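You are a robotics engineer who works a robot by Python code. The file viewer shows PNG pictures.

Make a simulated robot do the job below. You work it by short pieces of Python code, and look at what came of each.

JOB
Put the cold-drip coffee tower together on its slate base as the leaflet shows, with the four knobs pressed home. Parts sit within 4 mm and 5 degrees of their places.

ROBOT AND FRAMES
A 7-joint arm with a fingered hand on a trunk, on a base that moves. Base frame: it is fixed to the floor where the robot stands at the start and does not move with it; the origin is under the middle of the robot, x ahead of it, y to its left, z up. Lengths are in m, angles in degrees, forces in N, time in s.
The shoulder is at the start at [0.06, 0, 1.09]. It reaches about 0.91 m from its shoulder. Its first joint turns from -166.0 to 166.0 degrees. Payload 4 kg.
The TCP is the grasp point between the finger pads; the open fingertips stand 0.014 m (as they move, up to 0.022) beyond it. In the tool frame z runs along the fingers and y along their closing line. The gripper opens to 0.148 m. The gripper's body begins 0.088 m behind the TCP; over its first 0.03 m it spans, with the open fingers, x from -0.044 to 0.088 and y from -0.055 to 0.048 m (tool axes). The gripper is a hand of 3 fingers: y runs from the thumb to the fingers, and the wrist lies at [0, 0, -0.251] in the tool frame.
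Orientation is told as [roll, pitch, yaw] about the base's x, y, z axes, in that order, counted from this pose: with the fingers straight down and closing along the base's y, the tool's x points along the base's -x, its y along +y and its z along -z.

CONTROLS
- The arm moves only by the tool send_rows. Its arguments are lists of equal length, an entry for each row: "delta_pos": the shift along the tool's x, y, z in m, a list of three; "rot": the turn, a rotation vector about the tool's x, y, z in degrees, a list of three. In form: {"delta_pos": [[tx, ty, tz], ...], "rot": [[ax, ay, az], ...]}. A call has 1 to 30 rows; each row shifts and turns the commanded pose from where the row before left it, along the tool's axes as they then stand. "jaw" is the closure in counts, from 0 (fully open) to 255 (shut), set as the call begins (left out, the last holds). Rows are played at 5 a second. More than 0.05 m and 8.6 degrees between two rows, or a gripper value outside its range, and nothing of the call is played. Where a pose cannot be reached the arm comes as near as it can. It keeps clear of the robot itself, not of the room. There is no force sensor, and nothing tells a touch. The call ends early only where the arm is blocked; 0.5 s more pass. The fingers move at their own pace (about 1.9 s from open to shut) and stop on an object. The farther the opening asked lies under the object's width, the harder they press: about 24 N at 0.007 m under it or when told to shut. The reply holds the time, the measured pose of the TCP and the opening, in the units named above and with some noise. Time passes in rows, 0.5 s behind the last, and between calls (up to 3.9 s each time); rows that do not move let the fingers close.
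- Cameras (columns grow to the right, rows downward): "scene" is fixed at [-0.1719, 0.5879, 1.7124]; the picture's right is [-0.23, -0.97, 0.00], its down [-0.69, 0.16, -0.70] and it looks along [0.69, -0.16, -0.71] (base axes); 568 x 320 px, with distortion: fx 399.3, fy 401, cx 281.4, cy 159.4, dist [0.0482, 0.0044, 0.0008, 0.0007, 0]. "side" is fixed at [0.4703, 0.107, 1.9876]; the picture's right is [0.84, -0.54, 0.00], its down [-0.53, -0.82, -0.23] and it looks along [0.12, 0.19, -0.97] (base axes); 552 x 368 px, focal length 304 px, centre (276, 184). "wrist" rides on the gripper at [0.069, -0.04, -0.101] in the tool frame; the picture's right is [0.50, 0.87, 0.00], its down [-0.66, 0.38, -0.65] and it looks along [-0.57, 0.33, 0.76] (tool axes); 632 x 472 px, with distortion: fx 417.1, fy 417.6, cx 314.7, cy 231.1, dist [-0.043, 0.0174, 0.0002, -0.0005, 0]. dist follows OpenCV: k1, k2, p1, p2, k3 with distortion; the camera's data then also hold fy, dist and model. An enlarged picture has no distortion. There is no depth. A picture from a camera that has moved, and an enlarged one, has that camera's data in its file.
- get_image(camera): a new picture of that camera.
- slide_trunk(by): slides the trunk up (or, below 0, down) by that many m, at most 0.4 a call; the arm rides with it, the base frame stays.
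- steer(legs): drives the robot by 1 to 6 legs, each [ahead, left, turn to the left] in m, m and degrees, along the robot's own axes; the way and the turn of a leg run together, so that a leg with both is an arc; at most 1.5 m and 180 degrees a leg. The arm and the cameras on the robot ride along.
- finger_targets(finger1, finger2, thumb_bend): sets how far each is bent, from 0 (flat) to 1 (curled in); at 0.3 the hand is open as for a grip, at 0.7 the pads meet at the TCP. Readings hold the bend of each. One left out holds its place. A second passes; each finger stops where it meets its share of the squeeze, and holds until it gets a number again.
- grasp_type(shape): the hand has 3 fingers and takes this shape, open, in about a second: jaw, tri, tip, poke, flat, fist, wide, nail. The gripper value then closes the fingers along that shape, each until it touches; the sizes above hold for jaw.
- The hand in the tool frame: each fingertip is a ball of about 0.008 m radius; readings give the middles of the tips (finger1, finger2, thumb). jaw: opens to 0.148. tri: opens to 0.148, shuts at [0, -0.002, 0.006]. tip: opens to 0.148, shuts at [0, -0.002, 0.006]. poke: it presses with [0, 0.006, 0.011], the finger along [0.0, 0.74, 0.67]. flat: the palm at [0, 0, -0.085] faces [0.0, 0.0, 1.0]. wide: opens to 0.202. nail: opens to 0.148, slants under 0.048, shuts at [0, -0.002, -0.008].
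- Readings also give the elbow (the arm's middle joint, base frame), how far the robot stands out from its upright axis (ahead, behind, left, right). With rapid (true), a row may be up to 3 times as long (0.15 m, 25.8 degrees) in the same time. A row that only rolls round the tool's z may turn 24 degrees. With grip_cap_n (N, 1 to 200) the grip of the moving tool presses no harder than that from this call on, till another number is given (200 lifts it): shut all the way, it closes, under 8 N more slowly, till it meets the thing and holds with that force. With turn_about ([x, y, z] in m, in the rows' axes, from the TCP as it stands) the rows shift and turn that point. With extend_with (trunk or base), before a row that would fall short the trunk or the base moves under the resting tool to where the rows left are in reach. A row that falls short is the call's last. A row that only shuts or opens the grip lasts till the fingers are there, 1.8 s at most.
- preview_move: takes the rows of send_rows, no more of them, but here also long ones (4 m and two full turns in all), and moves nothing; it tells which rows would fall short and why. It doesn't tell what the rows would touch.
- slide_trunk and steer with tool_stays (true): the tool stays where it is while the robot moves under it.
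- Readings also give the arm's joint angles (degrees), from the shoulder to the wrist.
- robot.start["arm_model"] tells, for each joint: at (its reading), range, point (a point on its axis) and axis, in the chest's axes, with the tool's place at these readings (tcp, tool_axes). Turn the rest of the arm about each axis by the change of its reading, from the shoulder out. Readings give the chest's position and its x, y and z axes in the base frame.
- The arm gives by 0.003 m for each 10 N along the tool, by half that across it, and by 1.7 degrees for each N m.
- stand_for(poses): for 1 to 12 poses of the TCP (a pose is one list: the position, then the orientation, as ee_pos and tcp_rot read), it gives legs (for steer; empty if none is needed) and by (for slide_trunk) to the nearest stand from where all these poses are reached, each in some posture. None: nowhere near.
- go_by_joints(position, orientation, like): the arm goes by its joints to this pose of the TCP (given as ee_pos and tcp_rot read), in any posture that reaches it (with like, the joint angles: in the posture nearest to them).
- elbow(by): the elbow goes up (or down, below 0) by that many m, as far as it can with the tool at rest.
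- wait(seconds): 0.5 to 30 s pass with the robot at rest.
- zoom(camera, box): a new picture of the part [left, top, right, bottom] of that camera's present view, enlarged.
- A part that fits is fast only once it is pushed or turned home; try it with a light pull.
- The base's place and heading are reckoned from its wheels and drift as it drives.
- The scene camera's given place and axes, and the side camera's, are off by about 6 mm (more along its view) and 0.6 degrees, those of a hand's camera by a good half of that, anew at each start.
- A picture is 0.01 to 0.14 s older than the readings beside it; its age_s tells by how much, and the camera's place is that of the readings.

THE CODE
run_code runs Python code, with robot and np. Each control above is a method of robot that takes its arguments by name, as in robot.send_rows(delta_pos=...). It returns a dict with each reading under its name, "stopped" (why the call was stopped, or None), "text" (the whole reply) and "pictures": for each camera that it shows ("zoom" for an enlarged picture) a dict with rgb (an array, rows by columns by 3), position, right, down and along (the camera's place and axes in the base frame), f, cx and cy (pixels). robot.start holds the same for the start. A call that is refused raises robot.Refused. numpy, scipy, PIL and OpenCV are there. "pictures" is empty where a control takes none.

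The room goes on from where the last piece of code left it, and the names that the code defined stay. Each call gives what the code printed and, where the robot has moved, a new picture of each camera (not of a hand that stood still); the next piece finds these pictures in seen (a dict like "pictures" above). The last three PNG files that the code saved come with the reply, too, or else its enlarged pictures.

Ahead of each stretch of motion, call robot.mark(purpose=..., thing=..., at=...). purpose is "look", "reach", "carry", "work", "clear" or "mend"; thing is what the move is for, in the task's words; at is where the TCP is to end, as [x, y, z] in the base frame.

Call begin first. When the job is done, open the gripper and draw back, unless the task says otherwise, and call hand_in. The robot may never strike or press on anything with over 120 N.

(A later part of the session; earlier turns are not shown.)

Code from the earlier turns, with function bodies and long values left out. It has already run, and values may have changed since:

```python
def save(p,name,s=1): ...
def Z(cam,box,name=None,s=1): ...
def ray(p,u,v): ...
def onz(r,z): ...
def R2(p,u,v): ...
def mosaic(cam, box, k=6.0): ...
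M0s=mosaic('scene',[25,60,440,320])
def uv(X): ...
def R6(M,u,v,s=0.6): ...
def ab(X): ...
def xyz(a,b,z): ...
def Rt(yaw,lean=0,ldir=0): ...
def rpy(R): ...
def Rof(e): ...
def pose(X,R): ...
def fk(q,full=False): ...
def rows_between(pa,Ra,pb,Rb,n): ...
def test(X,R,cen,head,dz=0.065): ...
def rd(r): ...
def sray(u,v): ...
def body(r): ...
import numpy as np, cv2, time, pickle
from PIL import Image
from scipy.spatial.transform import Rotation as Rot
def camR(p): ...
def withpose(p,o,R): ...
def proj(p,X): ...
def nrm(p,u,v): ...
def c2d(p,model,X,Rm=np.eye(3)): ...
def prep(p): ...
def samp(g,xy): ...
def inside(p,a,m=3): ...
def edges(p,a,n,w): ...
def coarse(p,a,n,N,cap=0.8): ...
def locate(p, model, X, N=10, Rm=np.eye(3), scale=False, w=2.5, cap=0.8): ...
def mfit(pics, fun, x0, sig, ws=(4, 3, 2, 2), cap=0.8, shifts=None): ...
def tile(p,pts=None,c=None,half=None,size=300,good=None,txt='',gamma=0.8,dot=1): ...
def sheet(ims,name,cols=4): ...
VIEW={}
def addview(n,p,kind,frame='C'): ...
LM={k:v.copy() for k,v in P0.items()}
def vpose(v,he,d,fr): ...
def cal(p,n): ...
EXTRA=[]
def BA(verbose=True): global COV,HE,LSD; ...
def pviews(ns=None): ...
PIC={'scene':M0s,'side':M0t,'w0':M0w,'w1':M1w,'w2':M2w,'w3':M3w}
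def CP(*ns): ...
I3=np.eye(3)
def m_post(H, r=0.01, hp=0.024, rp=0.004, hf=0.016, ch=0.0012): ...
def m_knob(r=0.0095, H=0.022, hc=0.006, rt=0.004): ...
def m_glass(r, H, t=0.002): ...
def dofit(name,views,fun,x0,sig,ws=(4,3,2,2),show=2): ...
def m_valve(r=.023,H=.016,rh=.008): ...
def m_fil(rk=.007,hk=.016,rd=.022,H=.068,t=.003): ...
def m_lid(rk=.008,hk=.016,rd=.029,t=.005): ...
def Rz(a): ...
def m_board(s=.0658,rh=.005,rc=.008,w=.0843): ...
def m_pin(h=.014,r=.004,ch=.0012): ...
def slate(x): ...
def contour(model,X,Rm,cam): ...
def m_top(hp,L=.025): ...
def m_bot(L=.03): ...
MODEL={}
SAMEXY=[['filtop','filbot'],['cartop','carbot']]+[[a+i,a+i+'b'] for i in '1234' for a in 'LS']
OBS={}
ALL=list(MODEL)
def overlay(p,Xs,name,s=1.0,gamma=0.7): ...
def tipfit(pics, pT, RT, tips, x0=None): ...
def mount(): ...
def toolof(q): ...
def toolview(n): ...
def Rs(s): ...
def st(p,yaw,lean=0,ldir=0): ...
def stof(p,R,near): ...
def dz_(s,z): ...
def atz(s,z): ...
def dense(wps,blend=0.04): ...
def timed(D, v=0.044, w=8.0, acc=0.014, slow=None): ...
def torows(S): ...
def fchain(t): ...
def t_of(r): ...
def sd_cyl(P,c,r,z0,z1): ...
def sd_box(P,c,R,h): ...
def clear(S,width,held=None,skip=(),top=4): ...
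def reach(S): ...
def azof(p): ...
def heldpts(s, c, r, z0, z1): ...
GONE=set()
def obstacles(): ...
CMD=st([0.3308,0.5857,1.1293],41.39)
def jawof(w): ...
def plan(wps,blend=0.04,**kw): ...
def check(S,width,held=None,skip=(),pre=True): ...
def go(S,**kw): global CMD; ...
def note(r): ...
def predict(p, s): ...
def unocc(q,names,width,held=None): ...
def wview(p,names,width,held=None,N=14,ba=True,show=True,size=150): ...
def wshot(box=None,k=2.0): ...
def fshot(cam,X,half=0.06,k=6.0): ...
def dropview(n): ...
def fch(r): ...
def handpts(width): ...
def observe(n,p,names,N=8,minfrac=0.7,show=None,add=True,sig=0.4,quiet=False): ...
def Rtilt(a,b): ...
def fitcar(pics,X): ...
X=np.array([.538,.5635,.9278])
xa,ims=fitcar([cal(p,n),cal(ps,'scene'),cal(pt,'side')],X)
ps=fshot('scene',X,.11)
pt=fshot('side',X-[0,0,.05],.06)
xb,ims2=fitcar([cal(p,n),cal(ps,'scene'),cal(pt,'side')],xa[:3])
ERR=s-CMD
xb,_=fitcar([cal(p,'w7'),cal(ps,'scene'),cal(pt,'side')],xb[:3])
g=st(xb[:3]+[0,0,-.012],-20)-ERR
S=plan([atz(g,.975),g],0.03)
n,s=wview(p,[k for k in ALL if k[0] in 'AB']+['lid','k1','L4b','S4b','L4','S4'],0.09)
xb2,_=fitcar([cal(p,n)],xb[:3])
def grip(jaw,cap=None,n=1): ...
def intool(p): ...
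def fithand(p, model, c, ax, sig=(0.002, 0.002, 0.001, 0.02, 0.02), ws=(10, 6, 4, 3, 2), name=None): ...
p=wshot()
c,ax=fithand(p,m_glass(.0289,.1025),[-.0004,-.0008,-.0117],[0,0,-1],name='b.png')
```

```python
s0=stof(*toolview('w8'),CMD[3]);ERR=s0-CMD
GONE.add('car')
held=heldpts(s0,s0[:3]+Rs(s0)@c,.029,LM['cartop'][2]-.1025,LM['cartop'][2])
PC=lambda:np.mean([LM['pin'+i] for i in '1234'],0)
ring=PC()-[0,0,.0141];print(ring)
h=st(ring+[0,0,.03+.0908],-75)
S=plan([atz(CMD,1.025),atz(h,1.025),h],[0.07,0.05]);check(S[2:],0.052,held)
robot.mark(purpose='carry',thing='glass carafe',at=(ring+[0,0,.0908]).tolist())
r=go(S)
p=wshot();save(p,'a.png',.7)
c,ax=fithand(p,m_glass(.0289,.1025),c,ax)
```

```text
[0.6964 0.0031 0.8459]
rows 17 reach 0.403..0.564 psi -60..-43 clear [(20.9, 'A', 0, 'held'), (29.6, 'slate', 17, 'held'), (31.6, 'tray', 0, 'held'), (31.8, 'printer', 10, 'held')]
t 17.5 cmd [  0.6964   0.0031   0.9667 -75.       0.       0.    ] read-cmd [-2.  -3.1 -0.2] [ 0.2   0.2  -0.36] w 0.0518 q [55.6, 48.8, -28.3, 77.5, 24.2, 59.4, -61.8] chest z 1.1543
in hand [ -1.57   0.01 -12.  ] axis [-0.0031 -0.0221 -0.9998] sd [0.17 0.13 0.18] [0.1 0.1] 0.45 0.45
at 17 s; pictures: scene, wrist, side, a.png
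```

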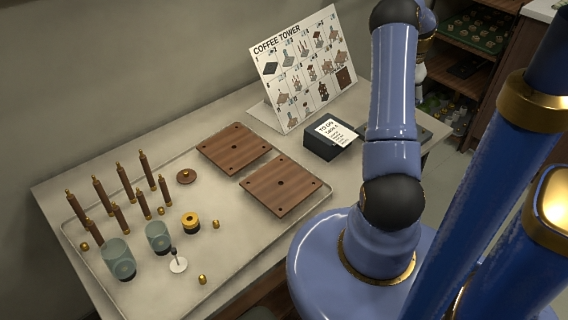

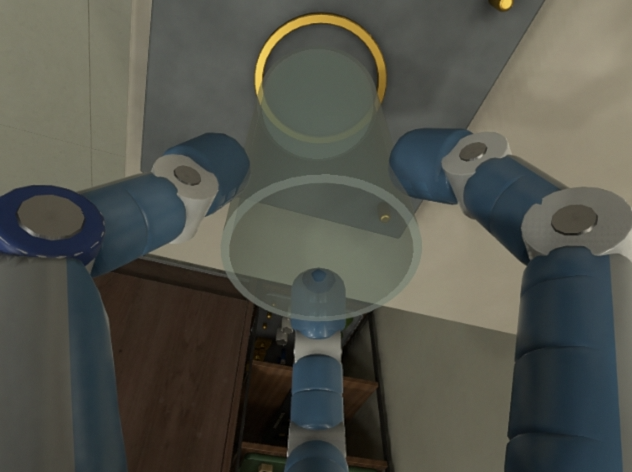

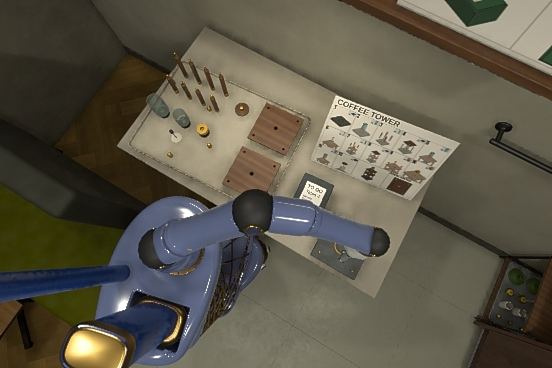

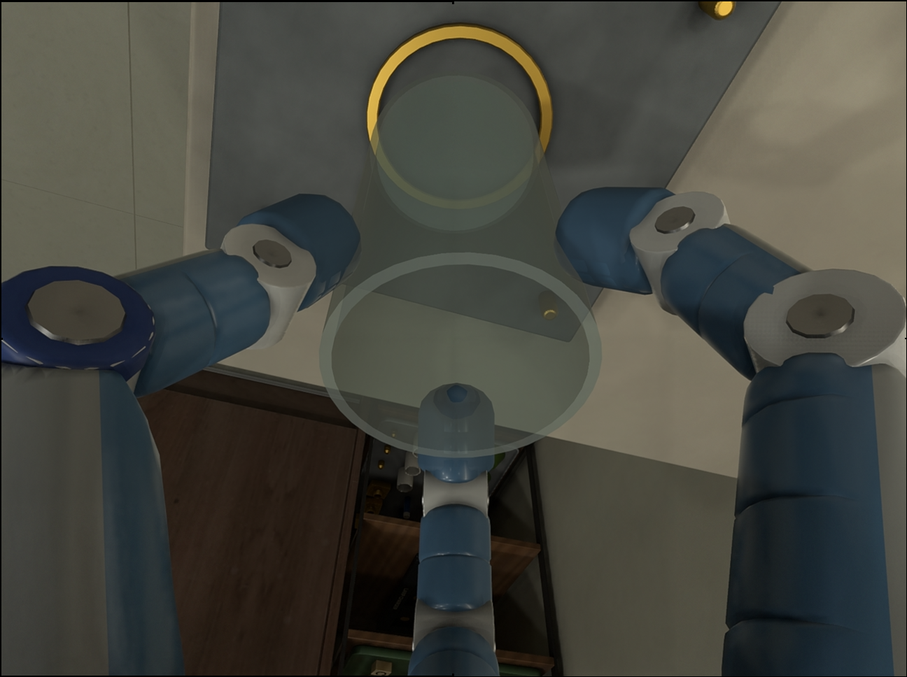

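```python
print(r['fingertips'],r['bend'])
def circ(t):
    t=np.array(t)[:,:2];A=2*(t[1:]-t[0]);b=(t[1:]**2).sum(1)-(t[0]**2).sum();c=np.linalg.solve(A,b);return (c*1e3).round(2),round(np.linalg.norm(t[0]-c)*1e3,2)
print(circ(r['fingertips']))
mg=[('ring',.0289,0,'all',60),('ring',.0263,0,'all',60),('side',.0289,-.1025,-.04,10),('ring',.0263,-.0985,'all',40)]
q=intool(p);prep(p);q['_g']=p['_g']
rr=locate(q,mg[:2],c,N=25,Rm=np.diag([1,-1,-1.]));o,d=ray(q,*rr['uv']);c1=o+d*(-.0118-o[2])/d[2];print(c1,rr['frac'])
c,ax=fithand(p,mg,c1,[0,0,-1],ws=(5,4,3,2),name='b.png')
LM['ring']=PC()-[0,0,.012]
n,s=wview(p,['ring','pin1','pin2'],0.03,N=25)
```

```text
[[0.029, 0.0167, 0.0062], [-0.0307, 0.019, 0.0055], [-0.0013, -0.0308, 0.0047]] [0.56, 0.55, 0.57]
(array([-1.43,  2.7 ]), np.float64(33.5))
[-0.0012  0.0029 -0.0118] 0.5916666666666667
in hand [ -0.64   2.61 -12.52] axis [ 0.0055  0.0055 -1.    ] sd [0.07 0.05 0.09] [0.09 0.08] 0.79 0.37
w9 {'ring': (-5.7, 12.6)}
w9 {}
HE mm [ 0.0806 -3.4657  0.0009] deg [ 0.2367 -0.0298 -0.0856] sd [0.6313 0.7663 0.8359] [0.044  0.122  0.1371]
rms 0.26 bad []
w9 [ 0.  0. -0.] [0. 0. 0.]
true-cmd [-2.08 -3.25  0.8 ] [ 0.192 -0.018 -0.363]
at 17 s; pictures: b.png, v.png
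```

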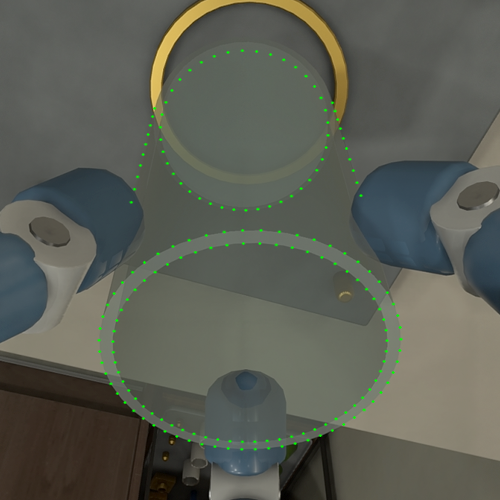

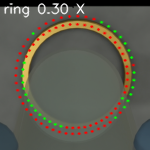

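```python
def slatecon(he,L):
    P=[L('pin'+i) for i in '1234'];c=np.mean(P,0);d1=P[0]-P[3];d2=P[1]-P[2]
    return np.r_[(P[0]+P[3]-P[1]-P[2])/.0001,(d1[:2]-[-d2[1],d2[0]])/.0001,(L('ring')-c+[0,0,.0121])/[.0001,.0001,.0007]]
EXTRA.append(slatecon)
LM['ring']=PC()-[0,0,.012]
ims=[]
observe('scene',PIC['scene'],['ring'],N=5,show=ims,minfrac=.5);observe('side',PIC['side'],['pin3','ring'],N=3,show=ims,minfrac=.5)
BA();print([LM['pin'+i] for i in '1234'],LM['ring'])
q=cal(p,'w9');q['_g']=p['_g']
a=np.concatenate([c2d(q,MODEL[k],LM[k])[0] for k in('ring','pin1','pin2')])
sheet([tile(q,a,c=(770,250),half=300,size=900,gamma=.6)],'a.png');sheet(ims,'v.png')
```

```text
scene {'ring': (0.4, -1.8)}
side {'pin3': (0.3, -0.3), 'ring': (0.7, -0.2)}
HE mm [ 0.0971 -3.463   0.0059] deg [ 0.2369 -0.0308 -0.087 ] sd [0.6311 0.7662 0.8357] [0.0435 0.1218 0.137 ]
rms 0.27 bad []
[array([0.7253, 0.0914, 0.8599]), array([ 0.7851, -0.0257,  0.8599]), array([0.6082, 0.0316, 0.8599]), array([ 0.668 , -0.0855,  0.8599])] [0.6967 0.0029 0.8489]
at 17 s; pictures: a.png, v.png
```

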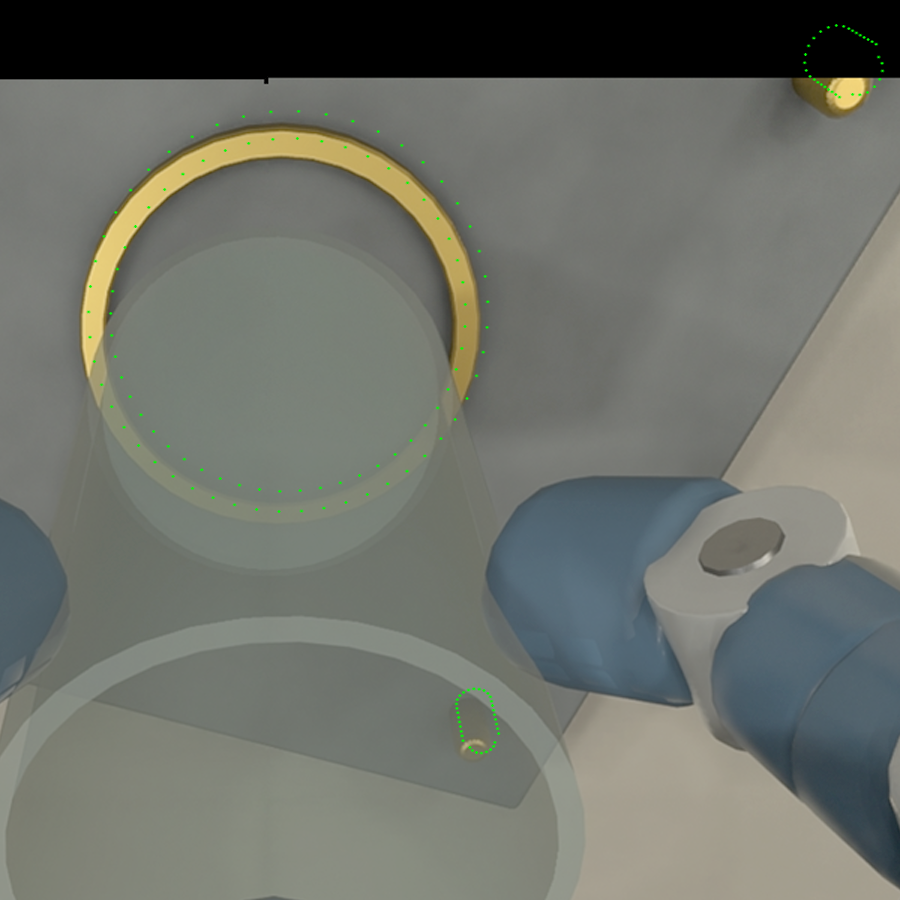

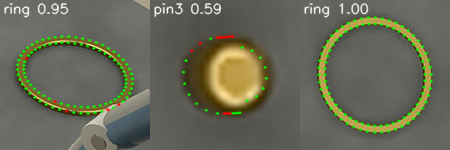

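```python
OBS[('w9','pin2')]=(*nrm(q,470+845/1.5,-50+92/1.5),.001);OBS[('w9','pin4')]=(*nrm(q,470+473/1.5,-50+748/1.5),.001)
ims=[];rr=locate(q,MODEL['ring'],LM['ring'],N=16,scale=True);print(rr['shift'],rr['k'],rr['frac']);OBS[('w9','ring')]=(*nrm(q,*rr['uv']),.0008)
BA();pviews(['w2','w3','w7','w8','w9']);s=stof(*toolview('w9'),CMD[3]);print((s-CMD)*[1e3,1e3,1e3,1,1,1])
q=cal(p,'w9');q['_g']=p['_g'];ims.append(tile(q,np.concatenate([c2d(q,MODEL[k],LM[k])[0] for k in('ring',)]),size=450,gamma=.6))
mg=[('ring',.0289,0,'all',60),('ring',.0266,0,'all',60),('side',.0289,-.1025,-.04,10),('ring',.0266,-.0985,'back',20),('ring',.0266,-.1025,'front',20)]
c,ax=fithand(p,mg,c,ax,ws=(6,4,3,2))
qq=intool(p);e1=np.cross([0,1,0],ax);e1/=np.linalg.norm(e1);ims.append(tile(qq,c2d(qq,mg,c,np.array([e1,np.cross(ax,e1),ax]).T)[0],size=450,gamma=.6));sheet(ims,'a.png')
bot=s[:3]+Rs(s)@(c-ax*.1025);print('bottom',bot,'ring',LM['ring'],(bot-LM['ring'])*1e3,'axis',Rs(s)@ax)
```

```text
[-5.7253 10.1952] -0.011690749452352045 0.86
HE mm [ 0.1632 -3.6397 -0.1071] deg [ 0.2403 -0.0543 -0.0629] sd [0.6114 0.7544 0.8312] [0.0433 0.0921 0.0962]
rms 0.46 bad [(('w9', 'pin2'), 605.8), (('w9', 'pin4'), 519.7)]
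w2 [ 0.11  0.08 -0.75] [-0.033  0.01   0.02 ]
w3 [-0.85  0.15 -0.53] [ 0.053 -0.087  0.001]
w7 [-0.02 -0.53 -0.39] [-0.01   0.022 -0.043]
w8 [0.5  0.16 0.6 ] [-0.001  0.001  0.003]
w9 [ 0.31 -0.46 -0.2 ] [0.009 0.005 0.003]
[-2.2059 -2.6713  0.637   0.1933 -0.0209 -0.3522]
in hand [ -0.53   2.6  -12.42] axis [-0.0013  0.0129 -0.9999] sd [0.07 0.06 0.09] [0.07 0.07] 0.58 0.53
bottom [ 0.6955 -0.0002  0.8773] ring [0.6975 0.0005 0.8479] [-1.9769 -0.6939 29.4429] axis [0.0132 0.0083 0.9999]
at 17 s; pictures: a.png
```

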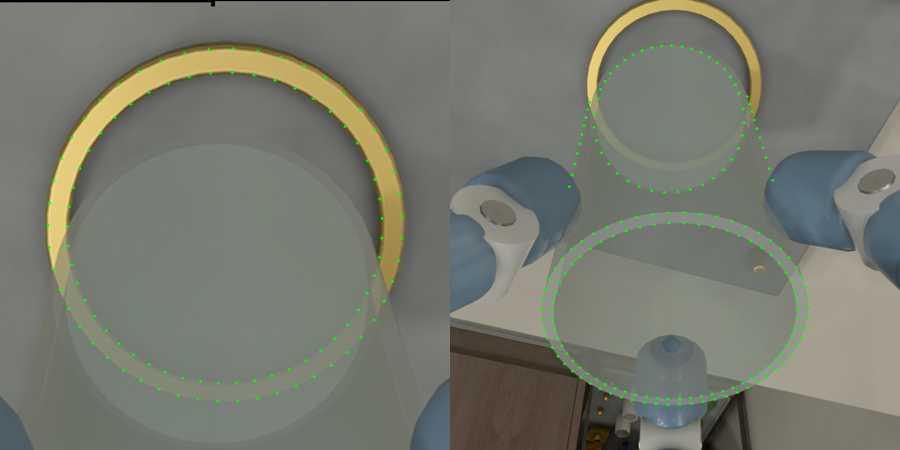

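```python
a_,b_=OBS.pop(('w9','pin2')),OBS.pop(('w9','pin4'));OBS[('w9','pin1')]=a_;OBS[('w9','pin2')]=b_
BA();pviews(['w9']);s=stof(*toolview('w9'),CMD[3])
def aim(s,ref,ax,target,up=(0,0,1)):
    # the commanded state that puts the in-hand point ref on target with the in-hand axis ax upright
    R=Rs(s);a=R@ax;v=np.cross(a,up);Rn=Rot.from_rotvec(v).as_matrix()@R
    return stof(np.asarray(target)-Rn@ref,Rn,s[3])-(s-CMD)
ref=c-ax*.1025;bot=s[:3]+Rs(s)@ref;tgt=PC()-[0,0,.0141];print((bot-tgt)*1e3)
g=aim(s,ref,ax,tgt+[0,0,.0003]);print(g-CMD)
S=plan([dz_(g,.012),g],0.006,v=0.012,acc=0.004);check(S,0.052)
r=go(S);print(circ(r['fingertips']))
p=wshot();save(p,'a.png',.7)
c2,ax2=fithand(p,mg,c,ax,ws=(6,4,3,2))
```

```text
HE mm [ 0.1815 -3.6296 -0.0756] deg [ 0.2393 -0.0494 -0.0518] sd [0.6113 0.7544 0.8312] [0.0428 0.0914 0.0957]
rms 0.29 bad []
w9 [ 0.29 -0.   -0.63] [-0.007 -0.002  0.029]
[-2.0212 -0.708  33.5624]
[ 0.0009 -0.     -0.0333 -0.0023  0.7353  0.4756]
rows 5 reach 0.558..0.562 psi -44..-44 clear [(73.4, 'slate', 5, 44), (91.5, 'printer', 5, 10), (95.0, 'tray', 5, 44), (246.6, 'leaflet', 5, 14)]
t 18.9 cmd [  0.6973   0.0031   0.9335 -75.0023   0.7353   0.4756] read-cmd [-1.5 -1.7  6.8] [ 0.3   0.2  -0.12] w 0.0524 q [56.1, 51.2, -27.7, 78.2, 26.8, 56.6, -63.6] chest z 1.1539
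(array([-1.09,  2.91]), np.float64(33.71))
in hand [ -0.67   2.29 -13.42] axis [-0.0005 -0.0003 -1.    ] sd [0.07 0.06 0.09] [0.07 0.07] 0.61 0.54
at 19 s; pictures: scene, wrist, side, a.png
```

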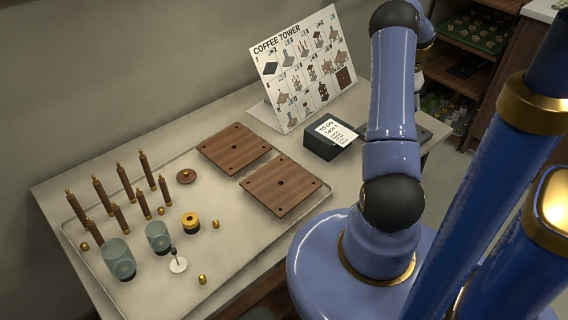

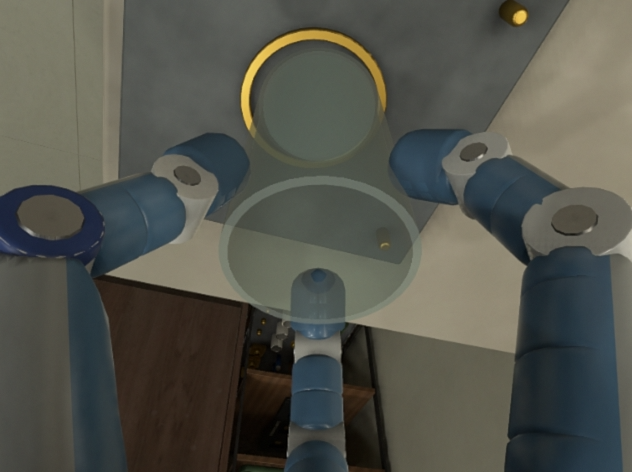

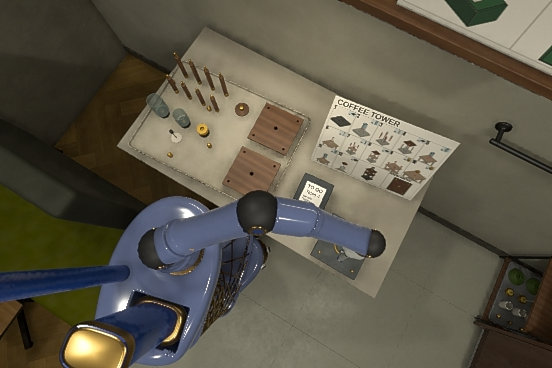

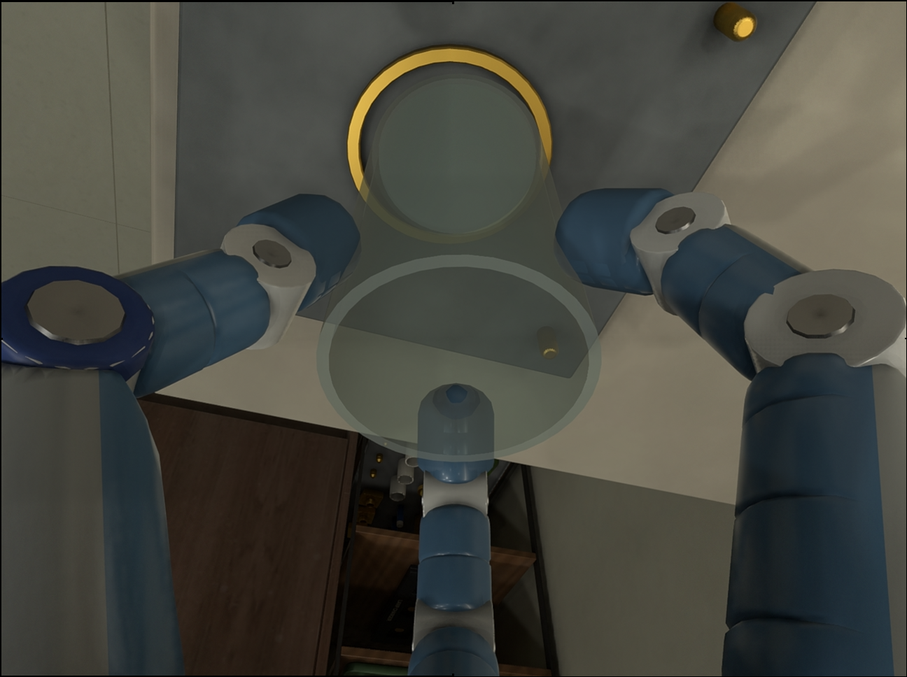

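```python
n,s=wview(p,['ring','pin1','pin2'],0.03,N=14,show=False)
z=Z('wrist',[232,22,402,182]);q=cal(z,n)
im=z['rgb'].astype(float);im=np.clip((im-55)*3.2,0,255).astype(np.uint8);Image.fromarray(im).resize((1264,944),Image.BICUBIC).save('a.png')
print((s-CMD)*[1e3,1e3,1e3,1,1,1],LM['ring'],LM['pin1'])
```

```text
w10 {'ring': (0.0, 3.8), 'pin1': (-1.4, 1.8), 'pin2': (0.5, 3.6)}
w10 {'ring': (0.5, 0.3), 'pin2': (0.2, 0.4)}
HE mm [ 0.149  -3.6749 -0.1086] deg [ 0.2418 -0.0518 -0.0584] sd [0.6075 0.7521 0.8303] [0.0427 0.0858 0.0884]
rms 0.29 bad []
w10 [-0.01 -0.72  0.37] [ 0.016 -0.006  0.003]
true-cmd [-1.8  -2.17  6.54] [0.29  0.193 0.029]
[-1.8025 -2.1693  6.5362  0.2898  0.1926  0.0291] [0.6977 0.0003 0.8478] [0.7265 0.0892 0.8587]
at 19 s; pictures: a.png
```

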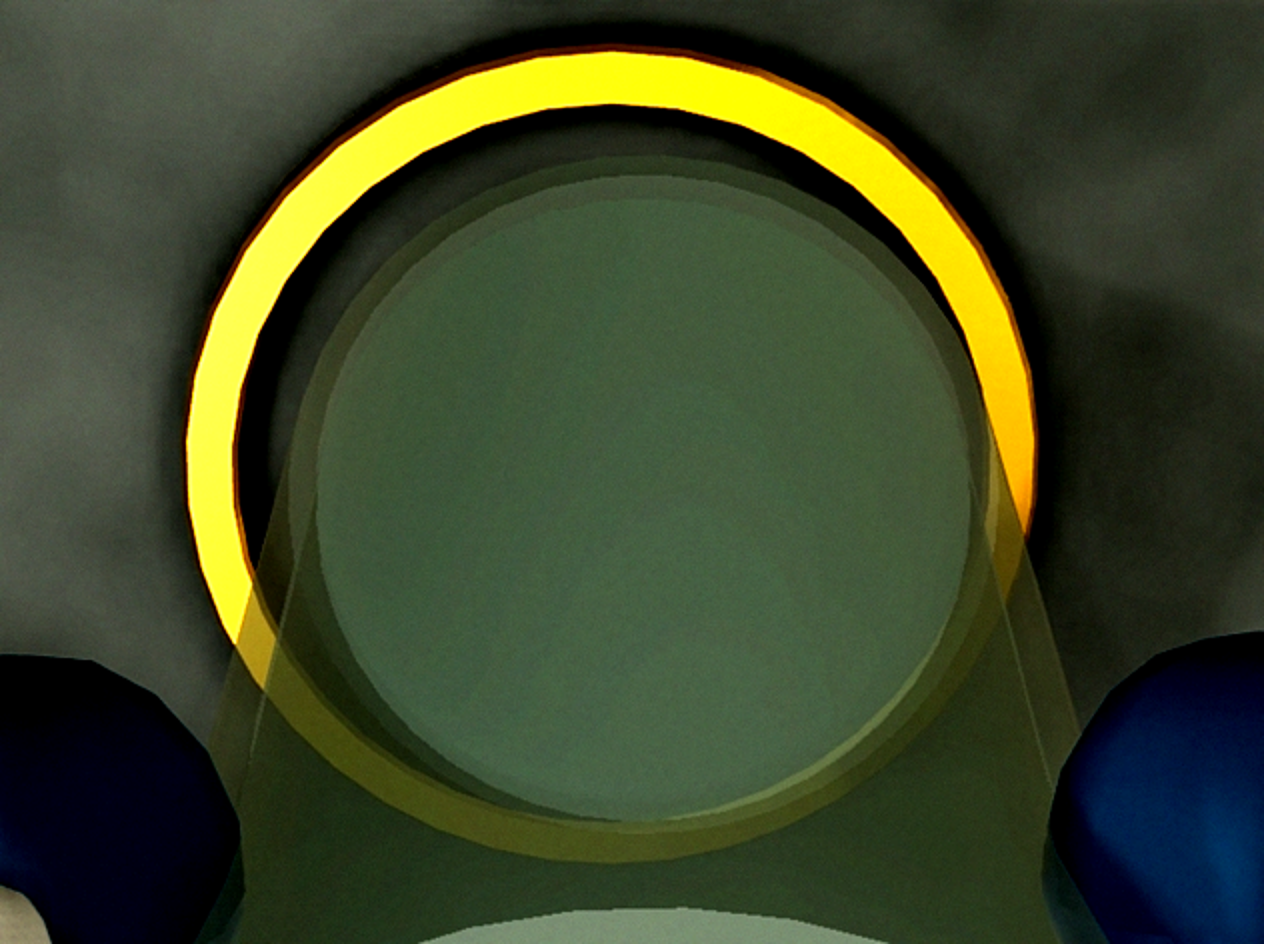

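```python
ztop=(s[:3]+Rs(s)@(c2-ax2*.1025))[2];print('bottom z',ztop,'slate',PC()[2]-.0141)
mr=[('ring',.0346,0,'all',60),('ring',.0309,0,'all',60)];mb=[('ring',.0289,0,'front',50),('side',.0289,.002,.03,12),('ring',.0266,0,'front',40)]
def boost(z,lo=50,k=3.): 
    z=dict(z);z['rgb']=np.clip((z['rgb'].astype(float)-lo)*k,0,255).astype(np.uint8);z.pop('_g',None);return z
def carring(q,zb,X1,X2):
    q=boost(q);r1=locate(q,mr,X1,N=25,scale=True,w=3);r2=locate(q,mb,X2,N=14,scale=True,w=3,cap=.5)
    A=onz(ray(q,*r1['uv']),ztop);B=onz(ray(q,*r2['uv']),zb);print('k',r1['k'],r2['k'],'frac',r1['frac'],r2['frac'],'offset',(B-A)*1e3)
    sheet([tile(q,np.r_[r1['pts'],r2['pts']],size=500)],'a.png');return A,B
A,B=carring(q,ztop,onz(ray(q,612/2,460/2),ztop),onz(ray(q,644/2,493/2),ztop))
robot.mark(purpose='mend',thing='glass carafe',at=(CMD[:3]+A-B).tolist())
g=dz_(CMD,.0075);g2=g.copy();g2[:3]+=A-B
r=go(np.array([CMD,dz_(CMD,.005),g,(g+g2)/2,g2]));print(circ(r['fingertips']))
p=wshot();n,s=wview(p,['ring','pin1','pin2'],0.03,N=14,show=False)
c3,ax3=fithand(p,mg,c2,ax2,ws=(6,4,3,2));bt=s[:3]+Rs(s)@(c3-ax3*.1025);print(bt)
q=cal(Z('wrist',[232,22,402,182]),n);A,B=carring(q,bt[2],A,np.r_[A[:2],bt[2]])
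```

```text
bottom z 0.8509661623364809 slate 0.8445678815910124
k -0.009290623536105371 0.010309463732007439 frac 0.6666666666666666 0.5350877192982456 offset [ 1.384  -0.0492  0.    ]
t 20.1 cmd [  0.6959   0.0031   0.941  -75.0023   0.7353   0.4756] read-cmd [-1.2 -1.6  1.8] [0.2  0.03 0.15] w 0.0521 q [56.1, 50.9, -27.8, 78.2, 26.6, 57.1, -63.5] chest z 1.1541
(array([-0.75,  2.98]), np.float64(33.78))
w11 {'ring': (0.6, 1.6), 'pin2': (0.6, 1.6)}
w11 {'ring': (0.0, -0.1), 'pin1': (0.2, -0.2), 'pin2': (-0.1, -0.1)}
HE mm [ 0.1289 -3.6872 -0.1212] deg [ 0.2409 -0.0508 -0.0648] sd [0.6058 0.751  0.8299] [0.042  0.0834 0.085 ]
rms 0.29 bad []
w11 [-0.1 -0.4  0.3] [ 0.005  0.001 -0.009]
true-cmd [-0.35 -1.93  1.46] [ 0.227 -0.004  0.171]
in hand [ -0.77   2.94 -12.46] axis [-0.0076  0.0123 -0.9999] sd [0.07 0.06 0.09] [0.08 0.07] 0.64 0.55
[0.6983 0.0027 0.8524]
k -0.013434951879909389 0.0466469096814381 frac 0.7333333333333333 0.7894736842105263 offset [-0.5472  0.3281  1.4565]
at 20 s; pictures: scene, wrist, side, a.png
```

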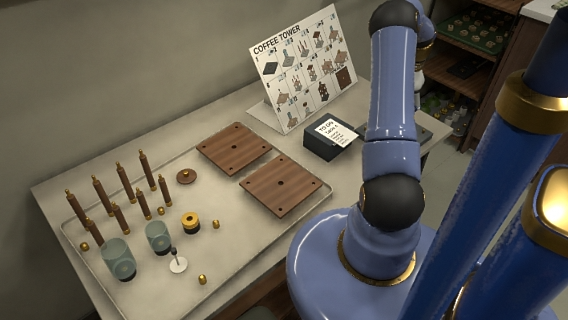

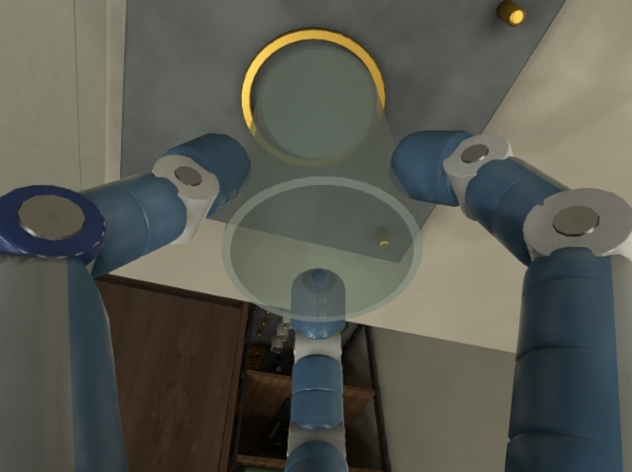

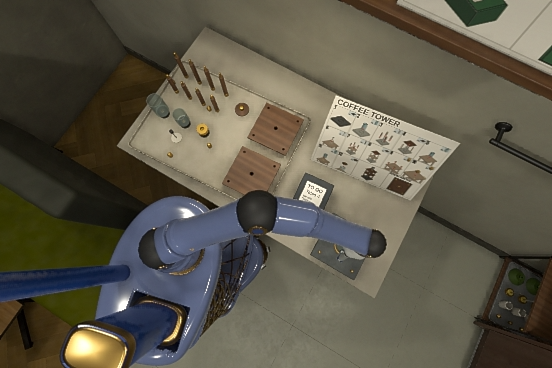

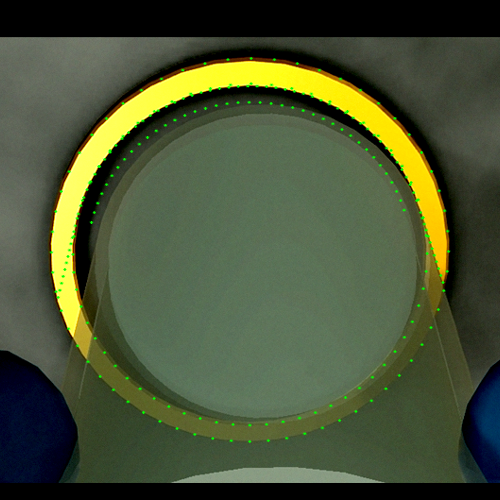

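```python
z=Z('wrist',[232,22,402,182]);q=cal(z,n)
im=z['rgb'].astype(float);im=np.clip((im-50)*3.4,0,255).astype(np.uint8);Image.fromarray(im).resize((1264,944),Image.BICUBIC).save('a.png')
```

```text
at 20 s; pictures: a.png
```

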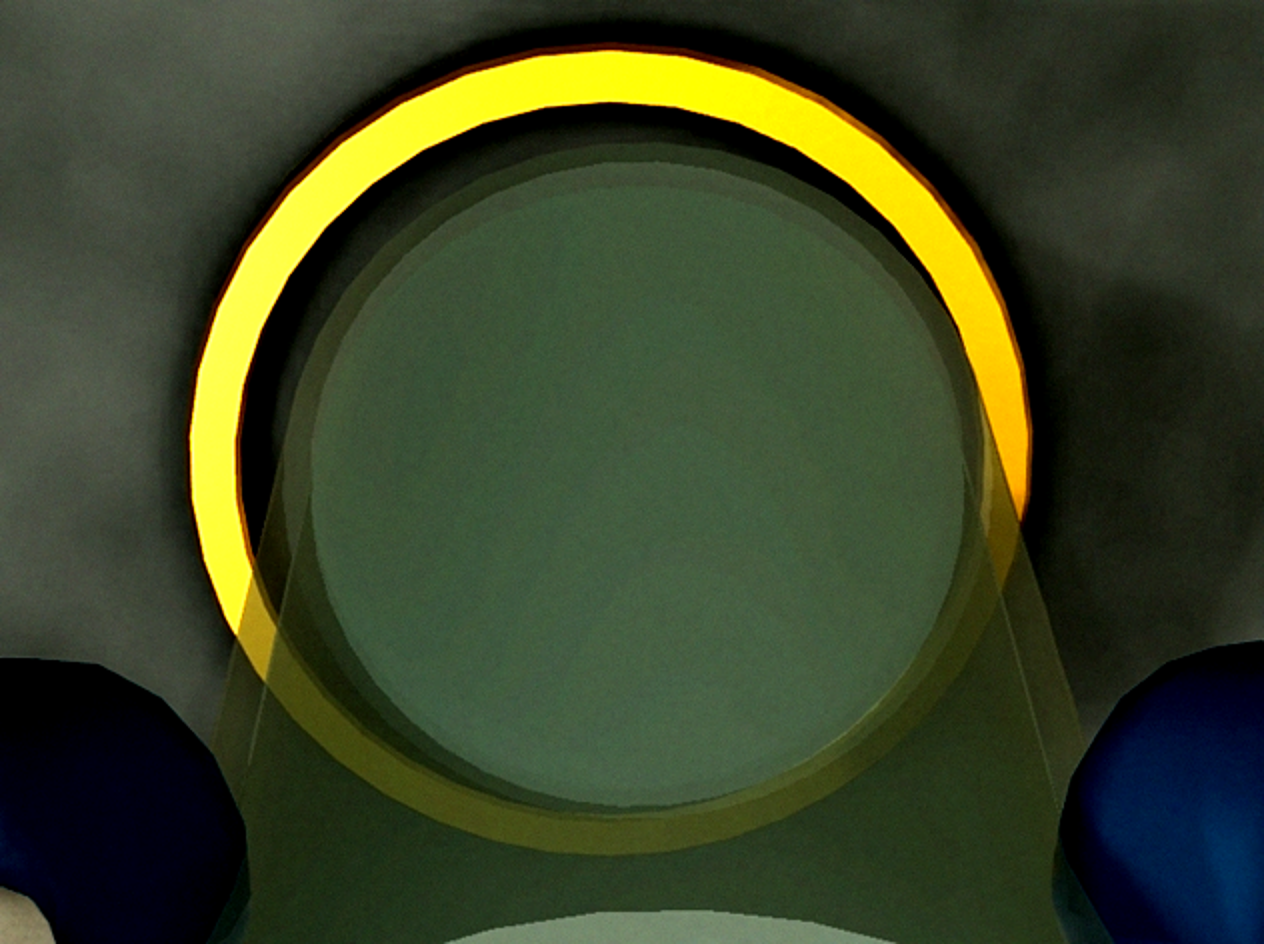

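```python
A=onz(ray(q,611/2,452.5/2),.8508);B=onz(ray(q,638/2,479/2),.8524);d=(A-B)*[1,1,0];print(d*1e3)
g=CMD.copy();g[:3]+=d
robot.mark(purpose='carry',thing='glass carafe',at=dz_(g,-.0073)[:3].tolist())
r=go(np.array([CMD,g,g,dz_(g,-.002),dz_(g,-.005),dz_(g,-.0073)]));print(circ(r['fingertips']))
p=wshot();n,s=wview(p,['ring','pin1','pin2'],0.03,N=14,show=False)
z=Z('wrist',[232,22,402,182]);im=z['rgb'].astype(float);im=np.clip((im-50)*3.4,0,255).astype(np.uint8);Image.fromarray(im).save('a.png')
```

```text
[-2.6262 -0.4388 -0.    ]
t 21.3 cmd [  0.6933   0.0027   0.9337 -75.0023   0.7353   0.4756] read-cmd [-0.7 -1.9  6. ] [0.2  0.12 0.17] w 0.0521 q [56.5, 51.1, -27.6, 78.5, 26.8, 56.6, -63.9] chest z 1.1543
(array([-1.74,  3.52]), np.float64(33.36))
w12 {'ring': (9.8, -0.2), 'pin1': (8.7, 0.6), 'pin2': (7.1, -1.6)}
w12 {'ring': (0.1, -0.3), 'pin1': (-0.0, -0.2), 'pin2': (0.1, -0.3)}
HE mm [ 0.0942 -3.6442 -0.1083] deg [ 0.2405 -0.0193 -0.0964] sd [0.6047 0.7503 0.8296] [0.0415 0.0821 0.0831]
rms 0.29 bad []
w12 [-1.65  0.32 -0.75] [-0.007 -0.025 -0.008]
true-cmd [ 0.52 -2.51  5.93] [0.269 0.112 0.265]
at 21 s; pictures: scene, wrist, side, a.png
```

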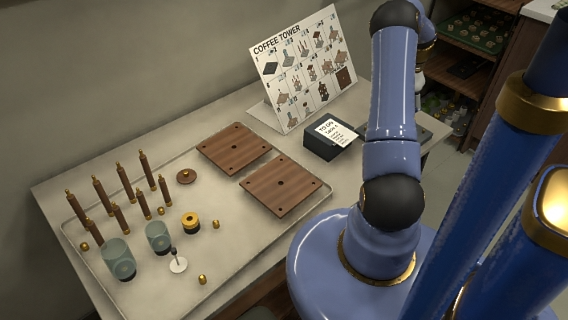

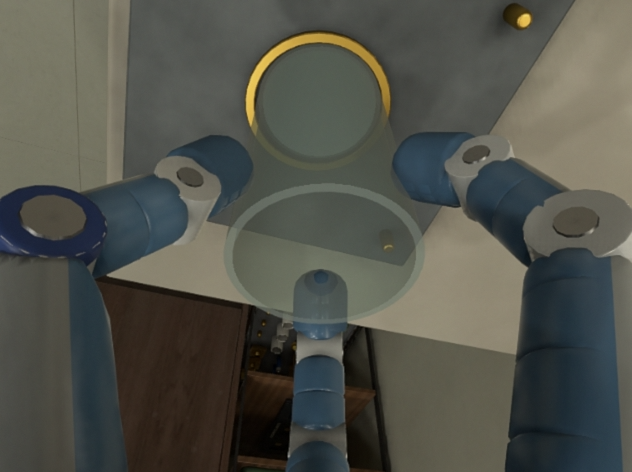

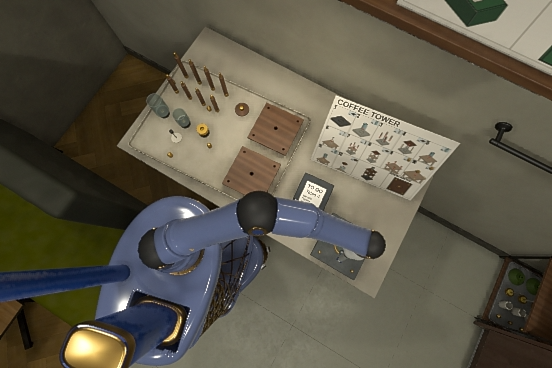

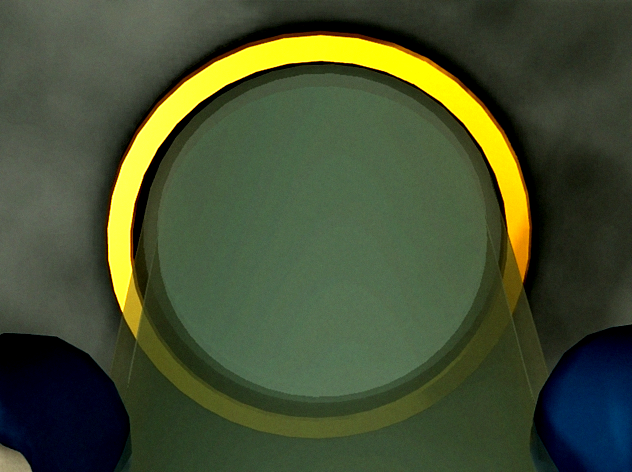

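```python
q=intool(p);prep(p);q['_g']=p['_g']
rr=locate(q,mg[:2],c3,N=25,Rm=np.diag([1,-1,-1.]),scale=True);o,d=ray(q,*rr['uv']);print(rr['k'],rr['frac'],rr['rms'])
c4=o+d*np.linalg.norm(c3-o)/(1+rr['k']);print(c4)
c4,ax4=fithand(p,mg[:3],c4,[0,0,-1],ws=(4,3,2))
print('rim',s[:3]+Rs(s)@c4,'bottom',s[:3]+Rs(s)@(c4-ax4*.1025),'ring',LM['ring'],'tray',LM['L4b'][2],LM['cartop0'][2])
z=Z('wrist',[232,15,402,110]);im=z['rgb'].astype(float);im=np.clip((im-30)*2.4,0,255).astype(np.uint8);Image.fromarray(im).resize((1264,944),Image.BICUBIC).save('a.png')
ps=fshot('scene',LM['ring']+[0,0,.03],.1);pt=fshot('side',LM['ring'],.1)
c0=cal(M0s,'scene')
sheet([tile(ps,c=proj(ps,LM['ring']+[0,0,.03]),half=160,size=400),tile(pt,c=proj(pt,LM['ring']),half=130,size=400),tile(c0,c=proj(c0,LM['ring']),half=80,size=400)],'b.png')
```

```text
-0.004089457577321822 0.5166666666666667 0.6856778841898222
[-0.0019  0.0045 -0.0135]
in hand [ -1.67   4.37 -13.7 ] axis [ 0.0014 -0.009  -1.    ] sd [0.12 0.08 0.16] [0.12 0.13] 0.42 0.45
rim [ 0.6982 -0.0005  0.9533] bottom [0.7007 0.001  0.8509] ring [0.6983 0.0006 0.8478] tray 0.8227955652049602 0.9270478744986866
at 21 s; pictures: a.png, b.png
```

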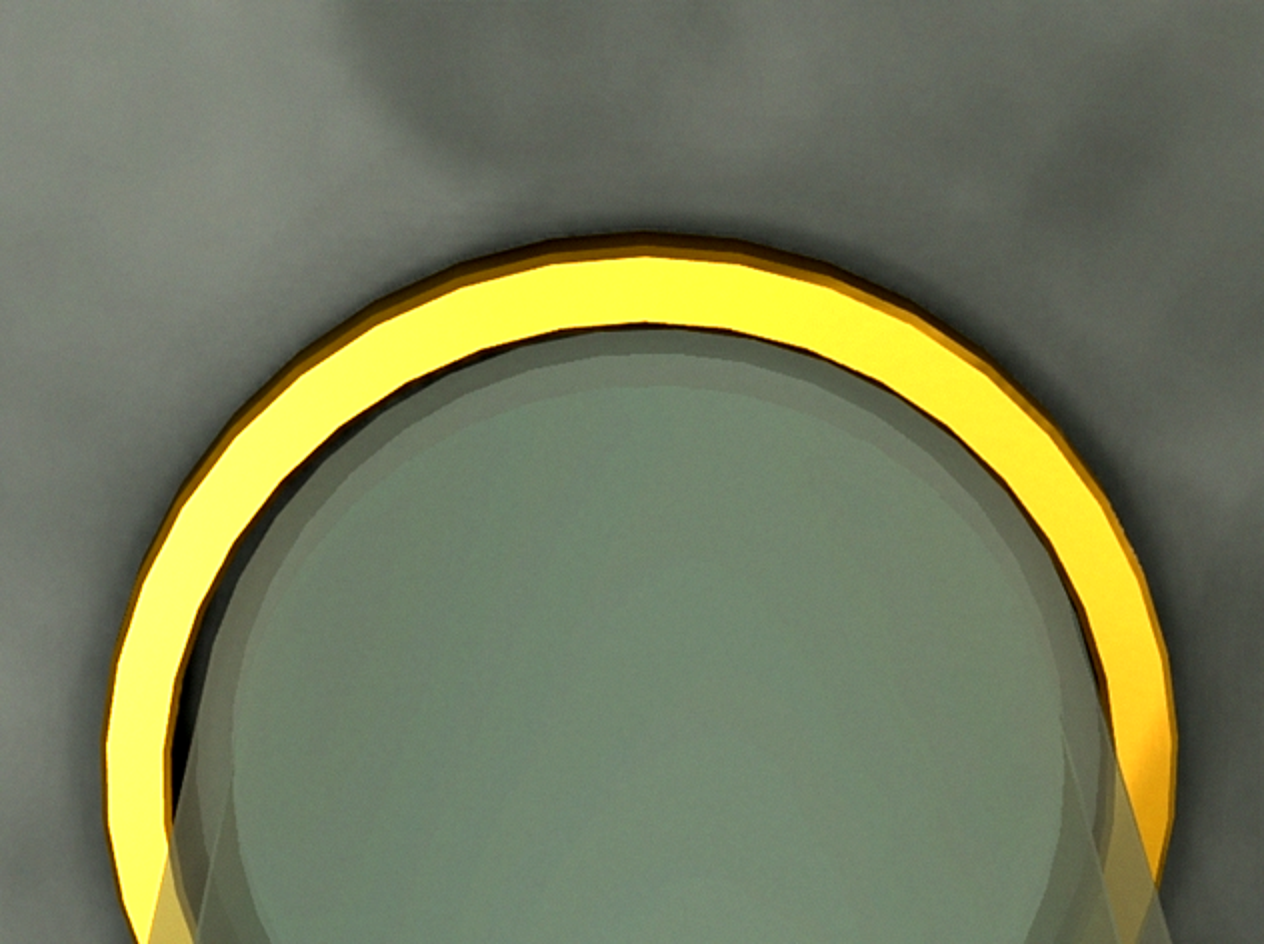

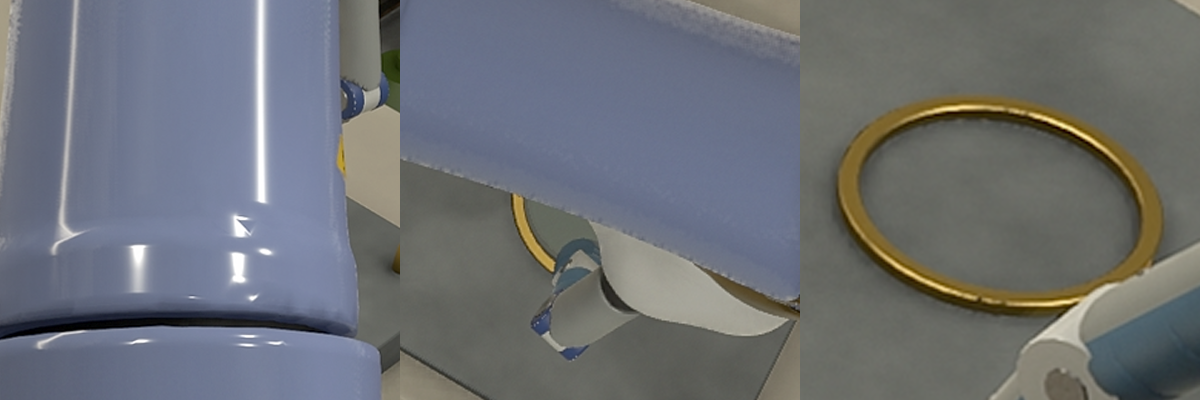

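```python
q8=cal(PIC['w8'],'w8');q8=boost(q8,30,2.2)
X0=toolview('w8');X0=X0[0]+X0[1]@np.array([-.0004,-.0008,-.0117])
def mcar(ri,zf,ro=.0289,H=.1025): return [('ring',ro,0,'all',60),('ring',ri,0,'all',60),('side',ro,-H,-.03,10),('ring',ro,-H,'front',30),('ring',ri,-zf,'all',60)]
x,sd,fr,rms=mfit([q8],lambda x:[(mcar(x[3],x[4],.0289,x[5]),x[:3],I3)],[*X0,.0266,.0965,.1025],[.001,.001,.001,.0005,.003,.002],(5,4,3,2));print(x,sd,fr,rms)
ims=[tile(q8,c2d(q8,mcar(x[3],x[4],.0289,x[5]),x[:3])[0],size=600)]
RI,ZF=x[3],x[4]
def carfit(n,c0,X0):
    q=boost(cal(PIC[n],n),45,3.);sv=toolview(n)
    top=locate(q,[('ring',.0289,0,'all',60),('ring',RI,0,'all',60)],sv[0]+sv[1]@c0,N=12,scale=True,w=2)
    o,d=ray(q,*top['uv']);T=o+d*np.linalg.norm(sv[0]+sv[1]@c0-o)/(1+top['k'])
    fl=locate(q,[('ring',RI,0,'all',80)],np.r_[X0[:2],T[2]-ZF],N=0,scale=False,w=2.5,cap=.5);Fl=onz(ray(q,*fl['uv']),T[2]-ZF)
    rg=locate(q,[('ring',.0341,0,'all',60),('ring',.0309,0,'front',40)],np.r_[LM['ring'][:2],.8497],N=5,scale=True,w=2);G=onz(ray(q,*rg['uv']),.8497)
    print(n,'top',T,top['frac'],'floor',Fl,fl['frac'],'ring',G,rg['k'],rg['frac'],'floor-ring',(Fl-G)*1e3,'top-ring',(T-G)*1e3)
    return tile(q,np.r_[fl['pts'],rg['pts']],size=600),tile(q,top['pts'],size=600)
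a,b=carfit('w12',c4,LM['ring']+[-.0005,.0013,0]);a2,b2=carfit('w11',c3,LM['ring']+[.0024,.0008,0])
sheet(ims+[b,a,a2],'a.png',2)
```

```text
[0.5402 0.5637 0.9277 0.0264 0.1007 0.1026] [0.0001 0.     0.0001 0.     0.0002 0.0004] 0.9956521739130435 0.23147745966856256
w12 top [0.6975 0.0004 0.9529] 0.7 floor [0.6969 0.0027 0.8522] 0.9125 ring [0.698  0.0009 0.8497] 0.0007197693666534866 0.75 floor-ring [-1.1755  1.8021  2.5202] top-ring [ -0.4889  -0.4797 103.2165]
w11 top [0.699  0.0014 0.9546] 0.8666666666666667 floor [0.7005 0.0014 0.8539] 0.45 ring [0.698  0.0008 0.8497] 0.0010080845419908524 0.69 floor-ring [2.4526 0.5415 4.2455] top-ring [  1.0287   0.5425 104.9418]
at 21 s; pictures: a.png
```

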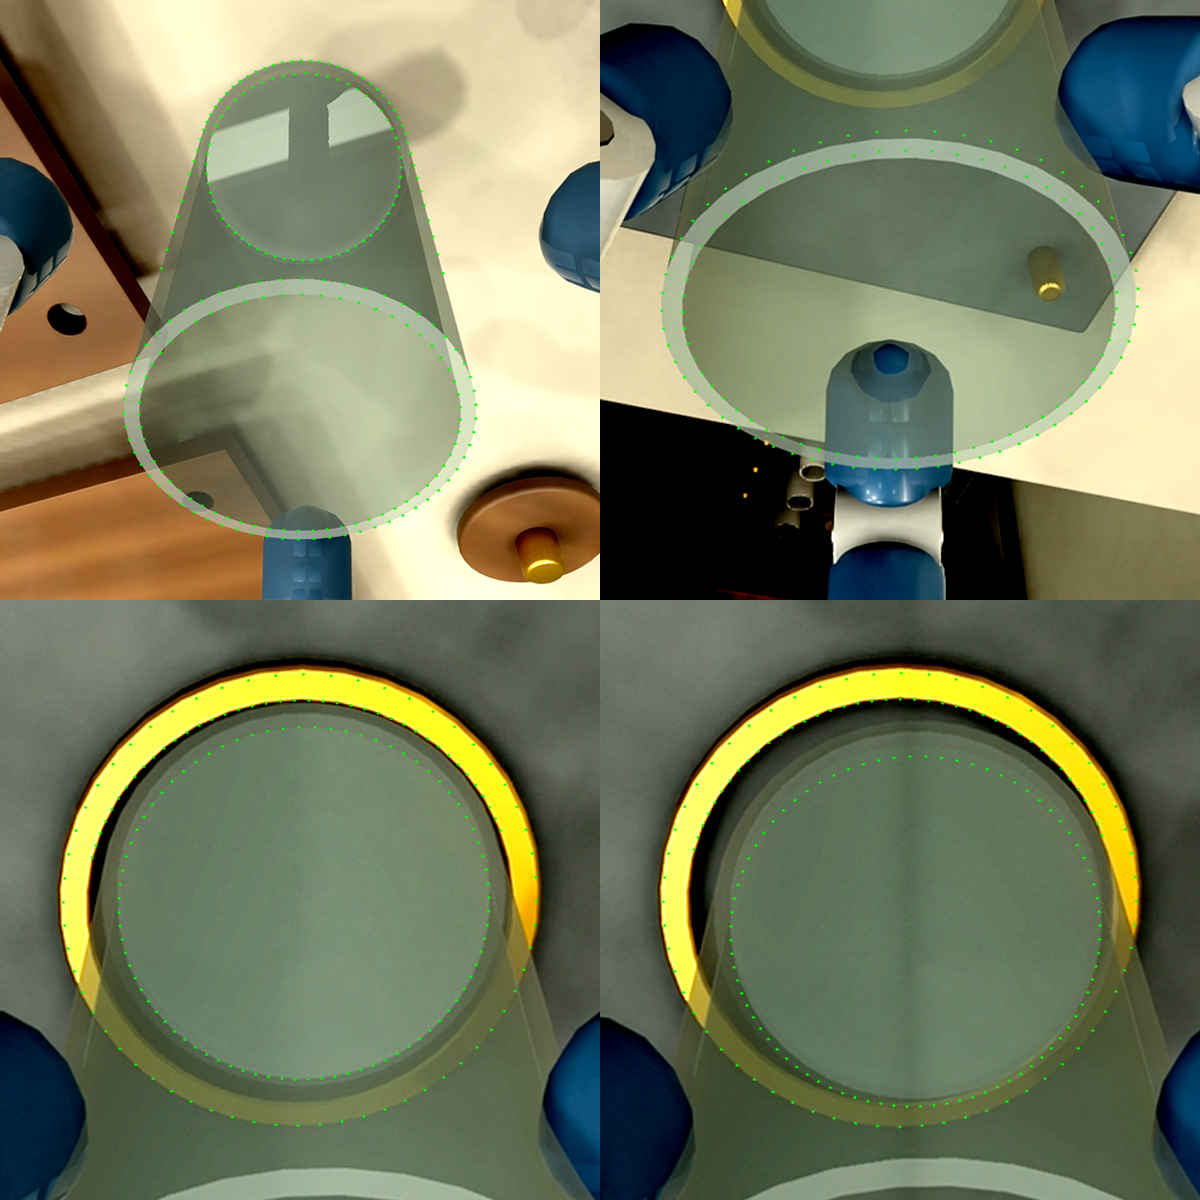

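```python
g=dz_(CMD,.0062);g2=g.copy();g2[:2]+=[.0007,-.001]
robot.mark(purpose='mend',thing='glass carafe',at=g2[:3].tolist())
r=go(np.array([CMD,dz_(CMD,.0045),g2,g2]));print(circ(r['fingertips']))
p=wshot();n,s=wview(p,['ring','pin1','pin2'],0.03,N=14,show=False)
z=Z('wrist',[232,22,402,182]);q=cal(z,n)
im=z['rgb'].astype(float);im=np.clip((im-45)*3.2,0,255).astype(np.uint8);Image.fromarray(im).resize((1264,944),Image.BICUBIC).save('a.png')
c5,ax5=fithand(p,mcar(RI,ZF)[:3],c3,ax3,ws=(8,6,4,3,2));print(s[:3]+Rs(s)@(c5-ax5*.1025))
```

```text
t 22.1 cmd [  0.694    0.0017   0.9399 -75.0023   0.7353   0.4756] read-cmd [-1.4 -0.8  2.3] [0.2  0.03 0.15] w 0.0519 q [56.3, 50.9, -27.7, 78.5, 26.5, 56.9, -63.7] chest z 1.154
(array([-1.51,  3.66]), np.float64(33.49))
w13 {'ring': (2.9, 4.9), 'pin1': (4.9, 3.9), 'pin2': (3.0, 4.3)}
w13 {'ring': (-0.0, 0.3), 'pin1': (-0.1, -0.3), 'pin2': (0.1, -0.0)}
HE mm [ 0.057  -3.6713 -0.1344] deg [ 0.2439 -0.0167 -0.1057] sd [0.604  0.7498 0.8294] [0.0411 0.0812 0.0819]
rms 0.28 bad []
w13 [-0.51 -1.07  0.67] [ 0.026 -0.024  0.02 ]
true-cmd [ 0.57 -1.23  1.38] [ 0.267 -0.103  0.131]
in hand [ -0.83   3.81 -12.42] axis [ 0.0017  0.0147 -0.9999] sd [0.07 0.05 0.09] [0.09 0.09] 0.95 0.26
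[0.698  0.001  0.8512]
at 22 s; pictures: scene, wrist, side, a.png
```

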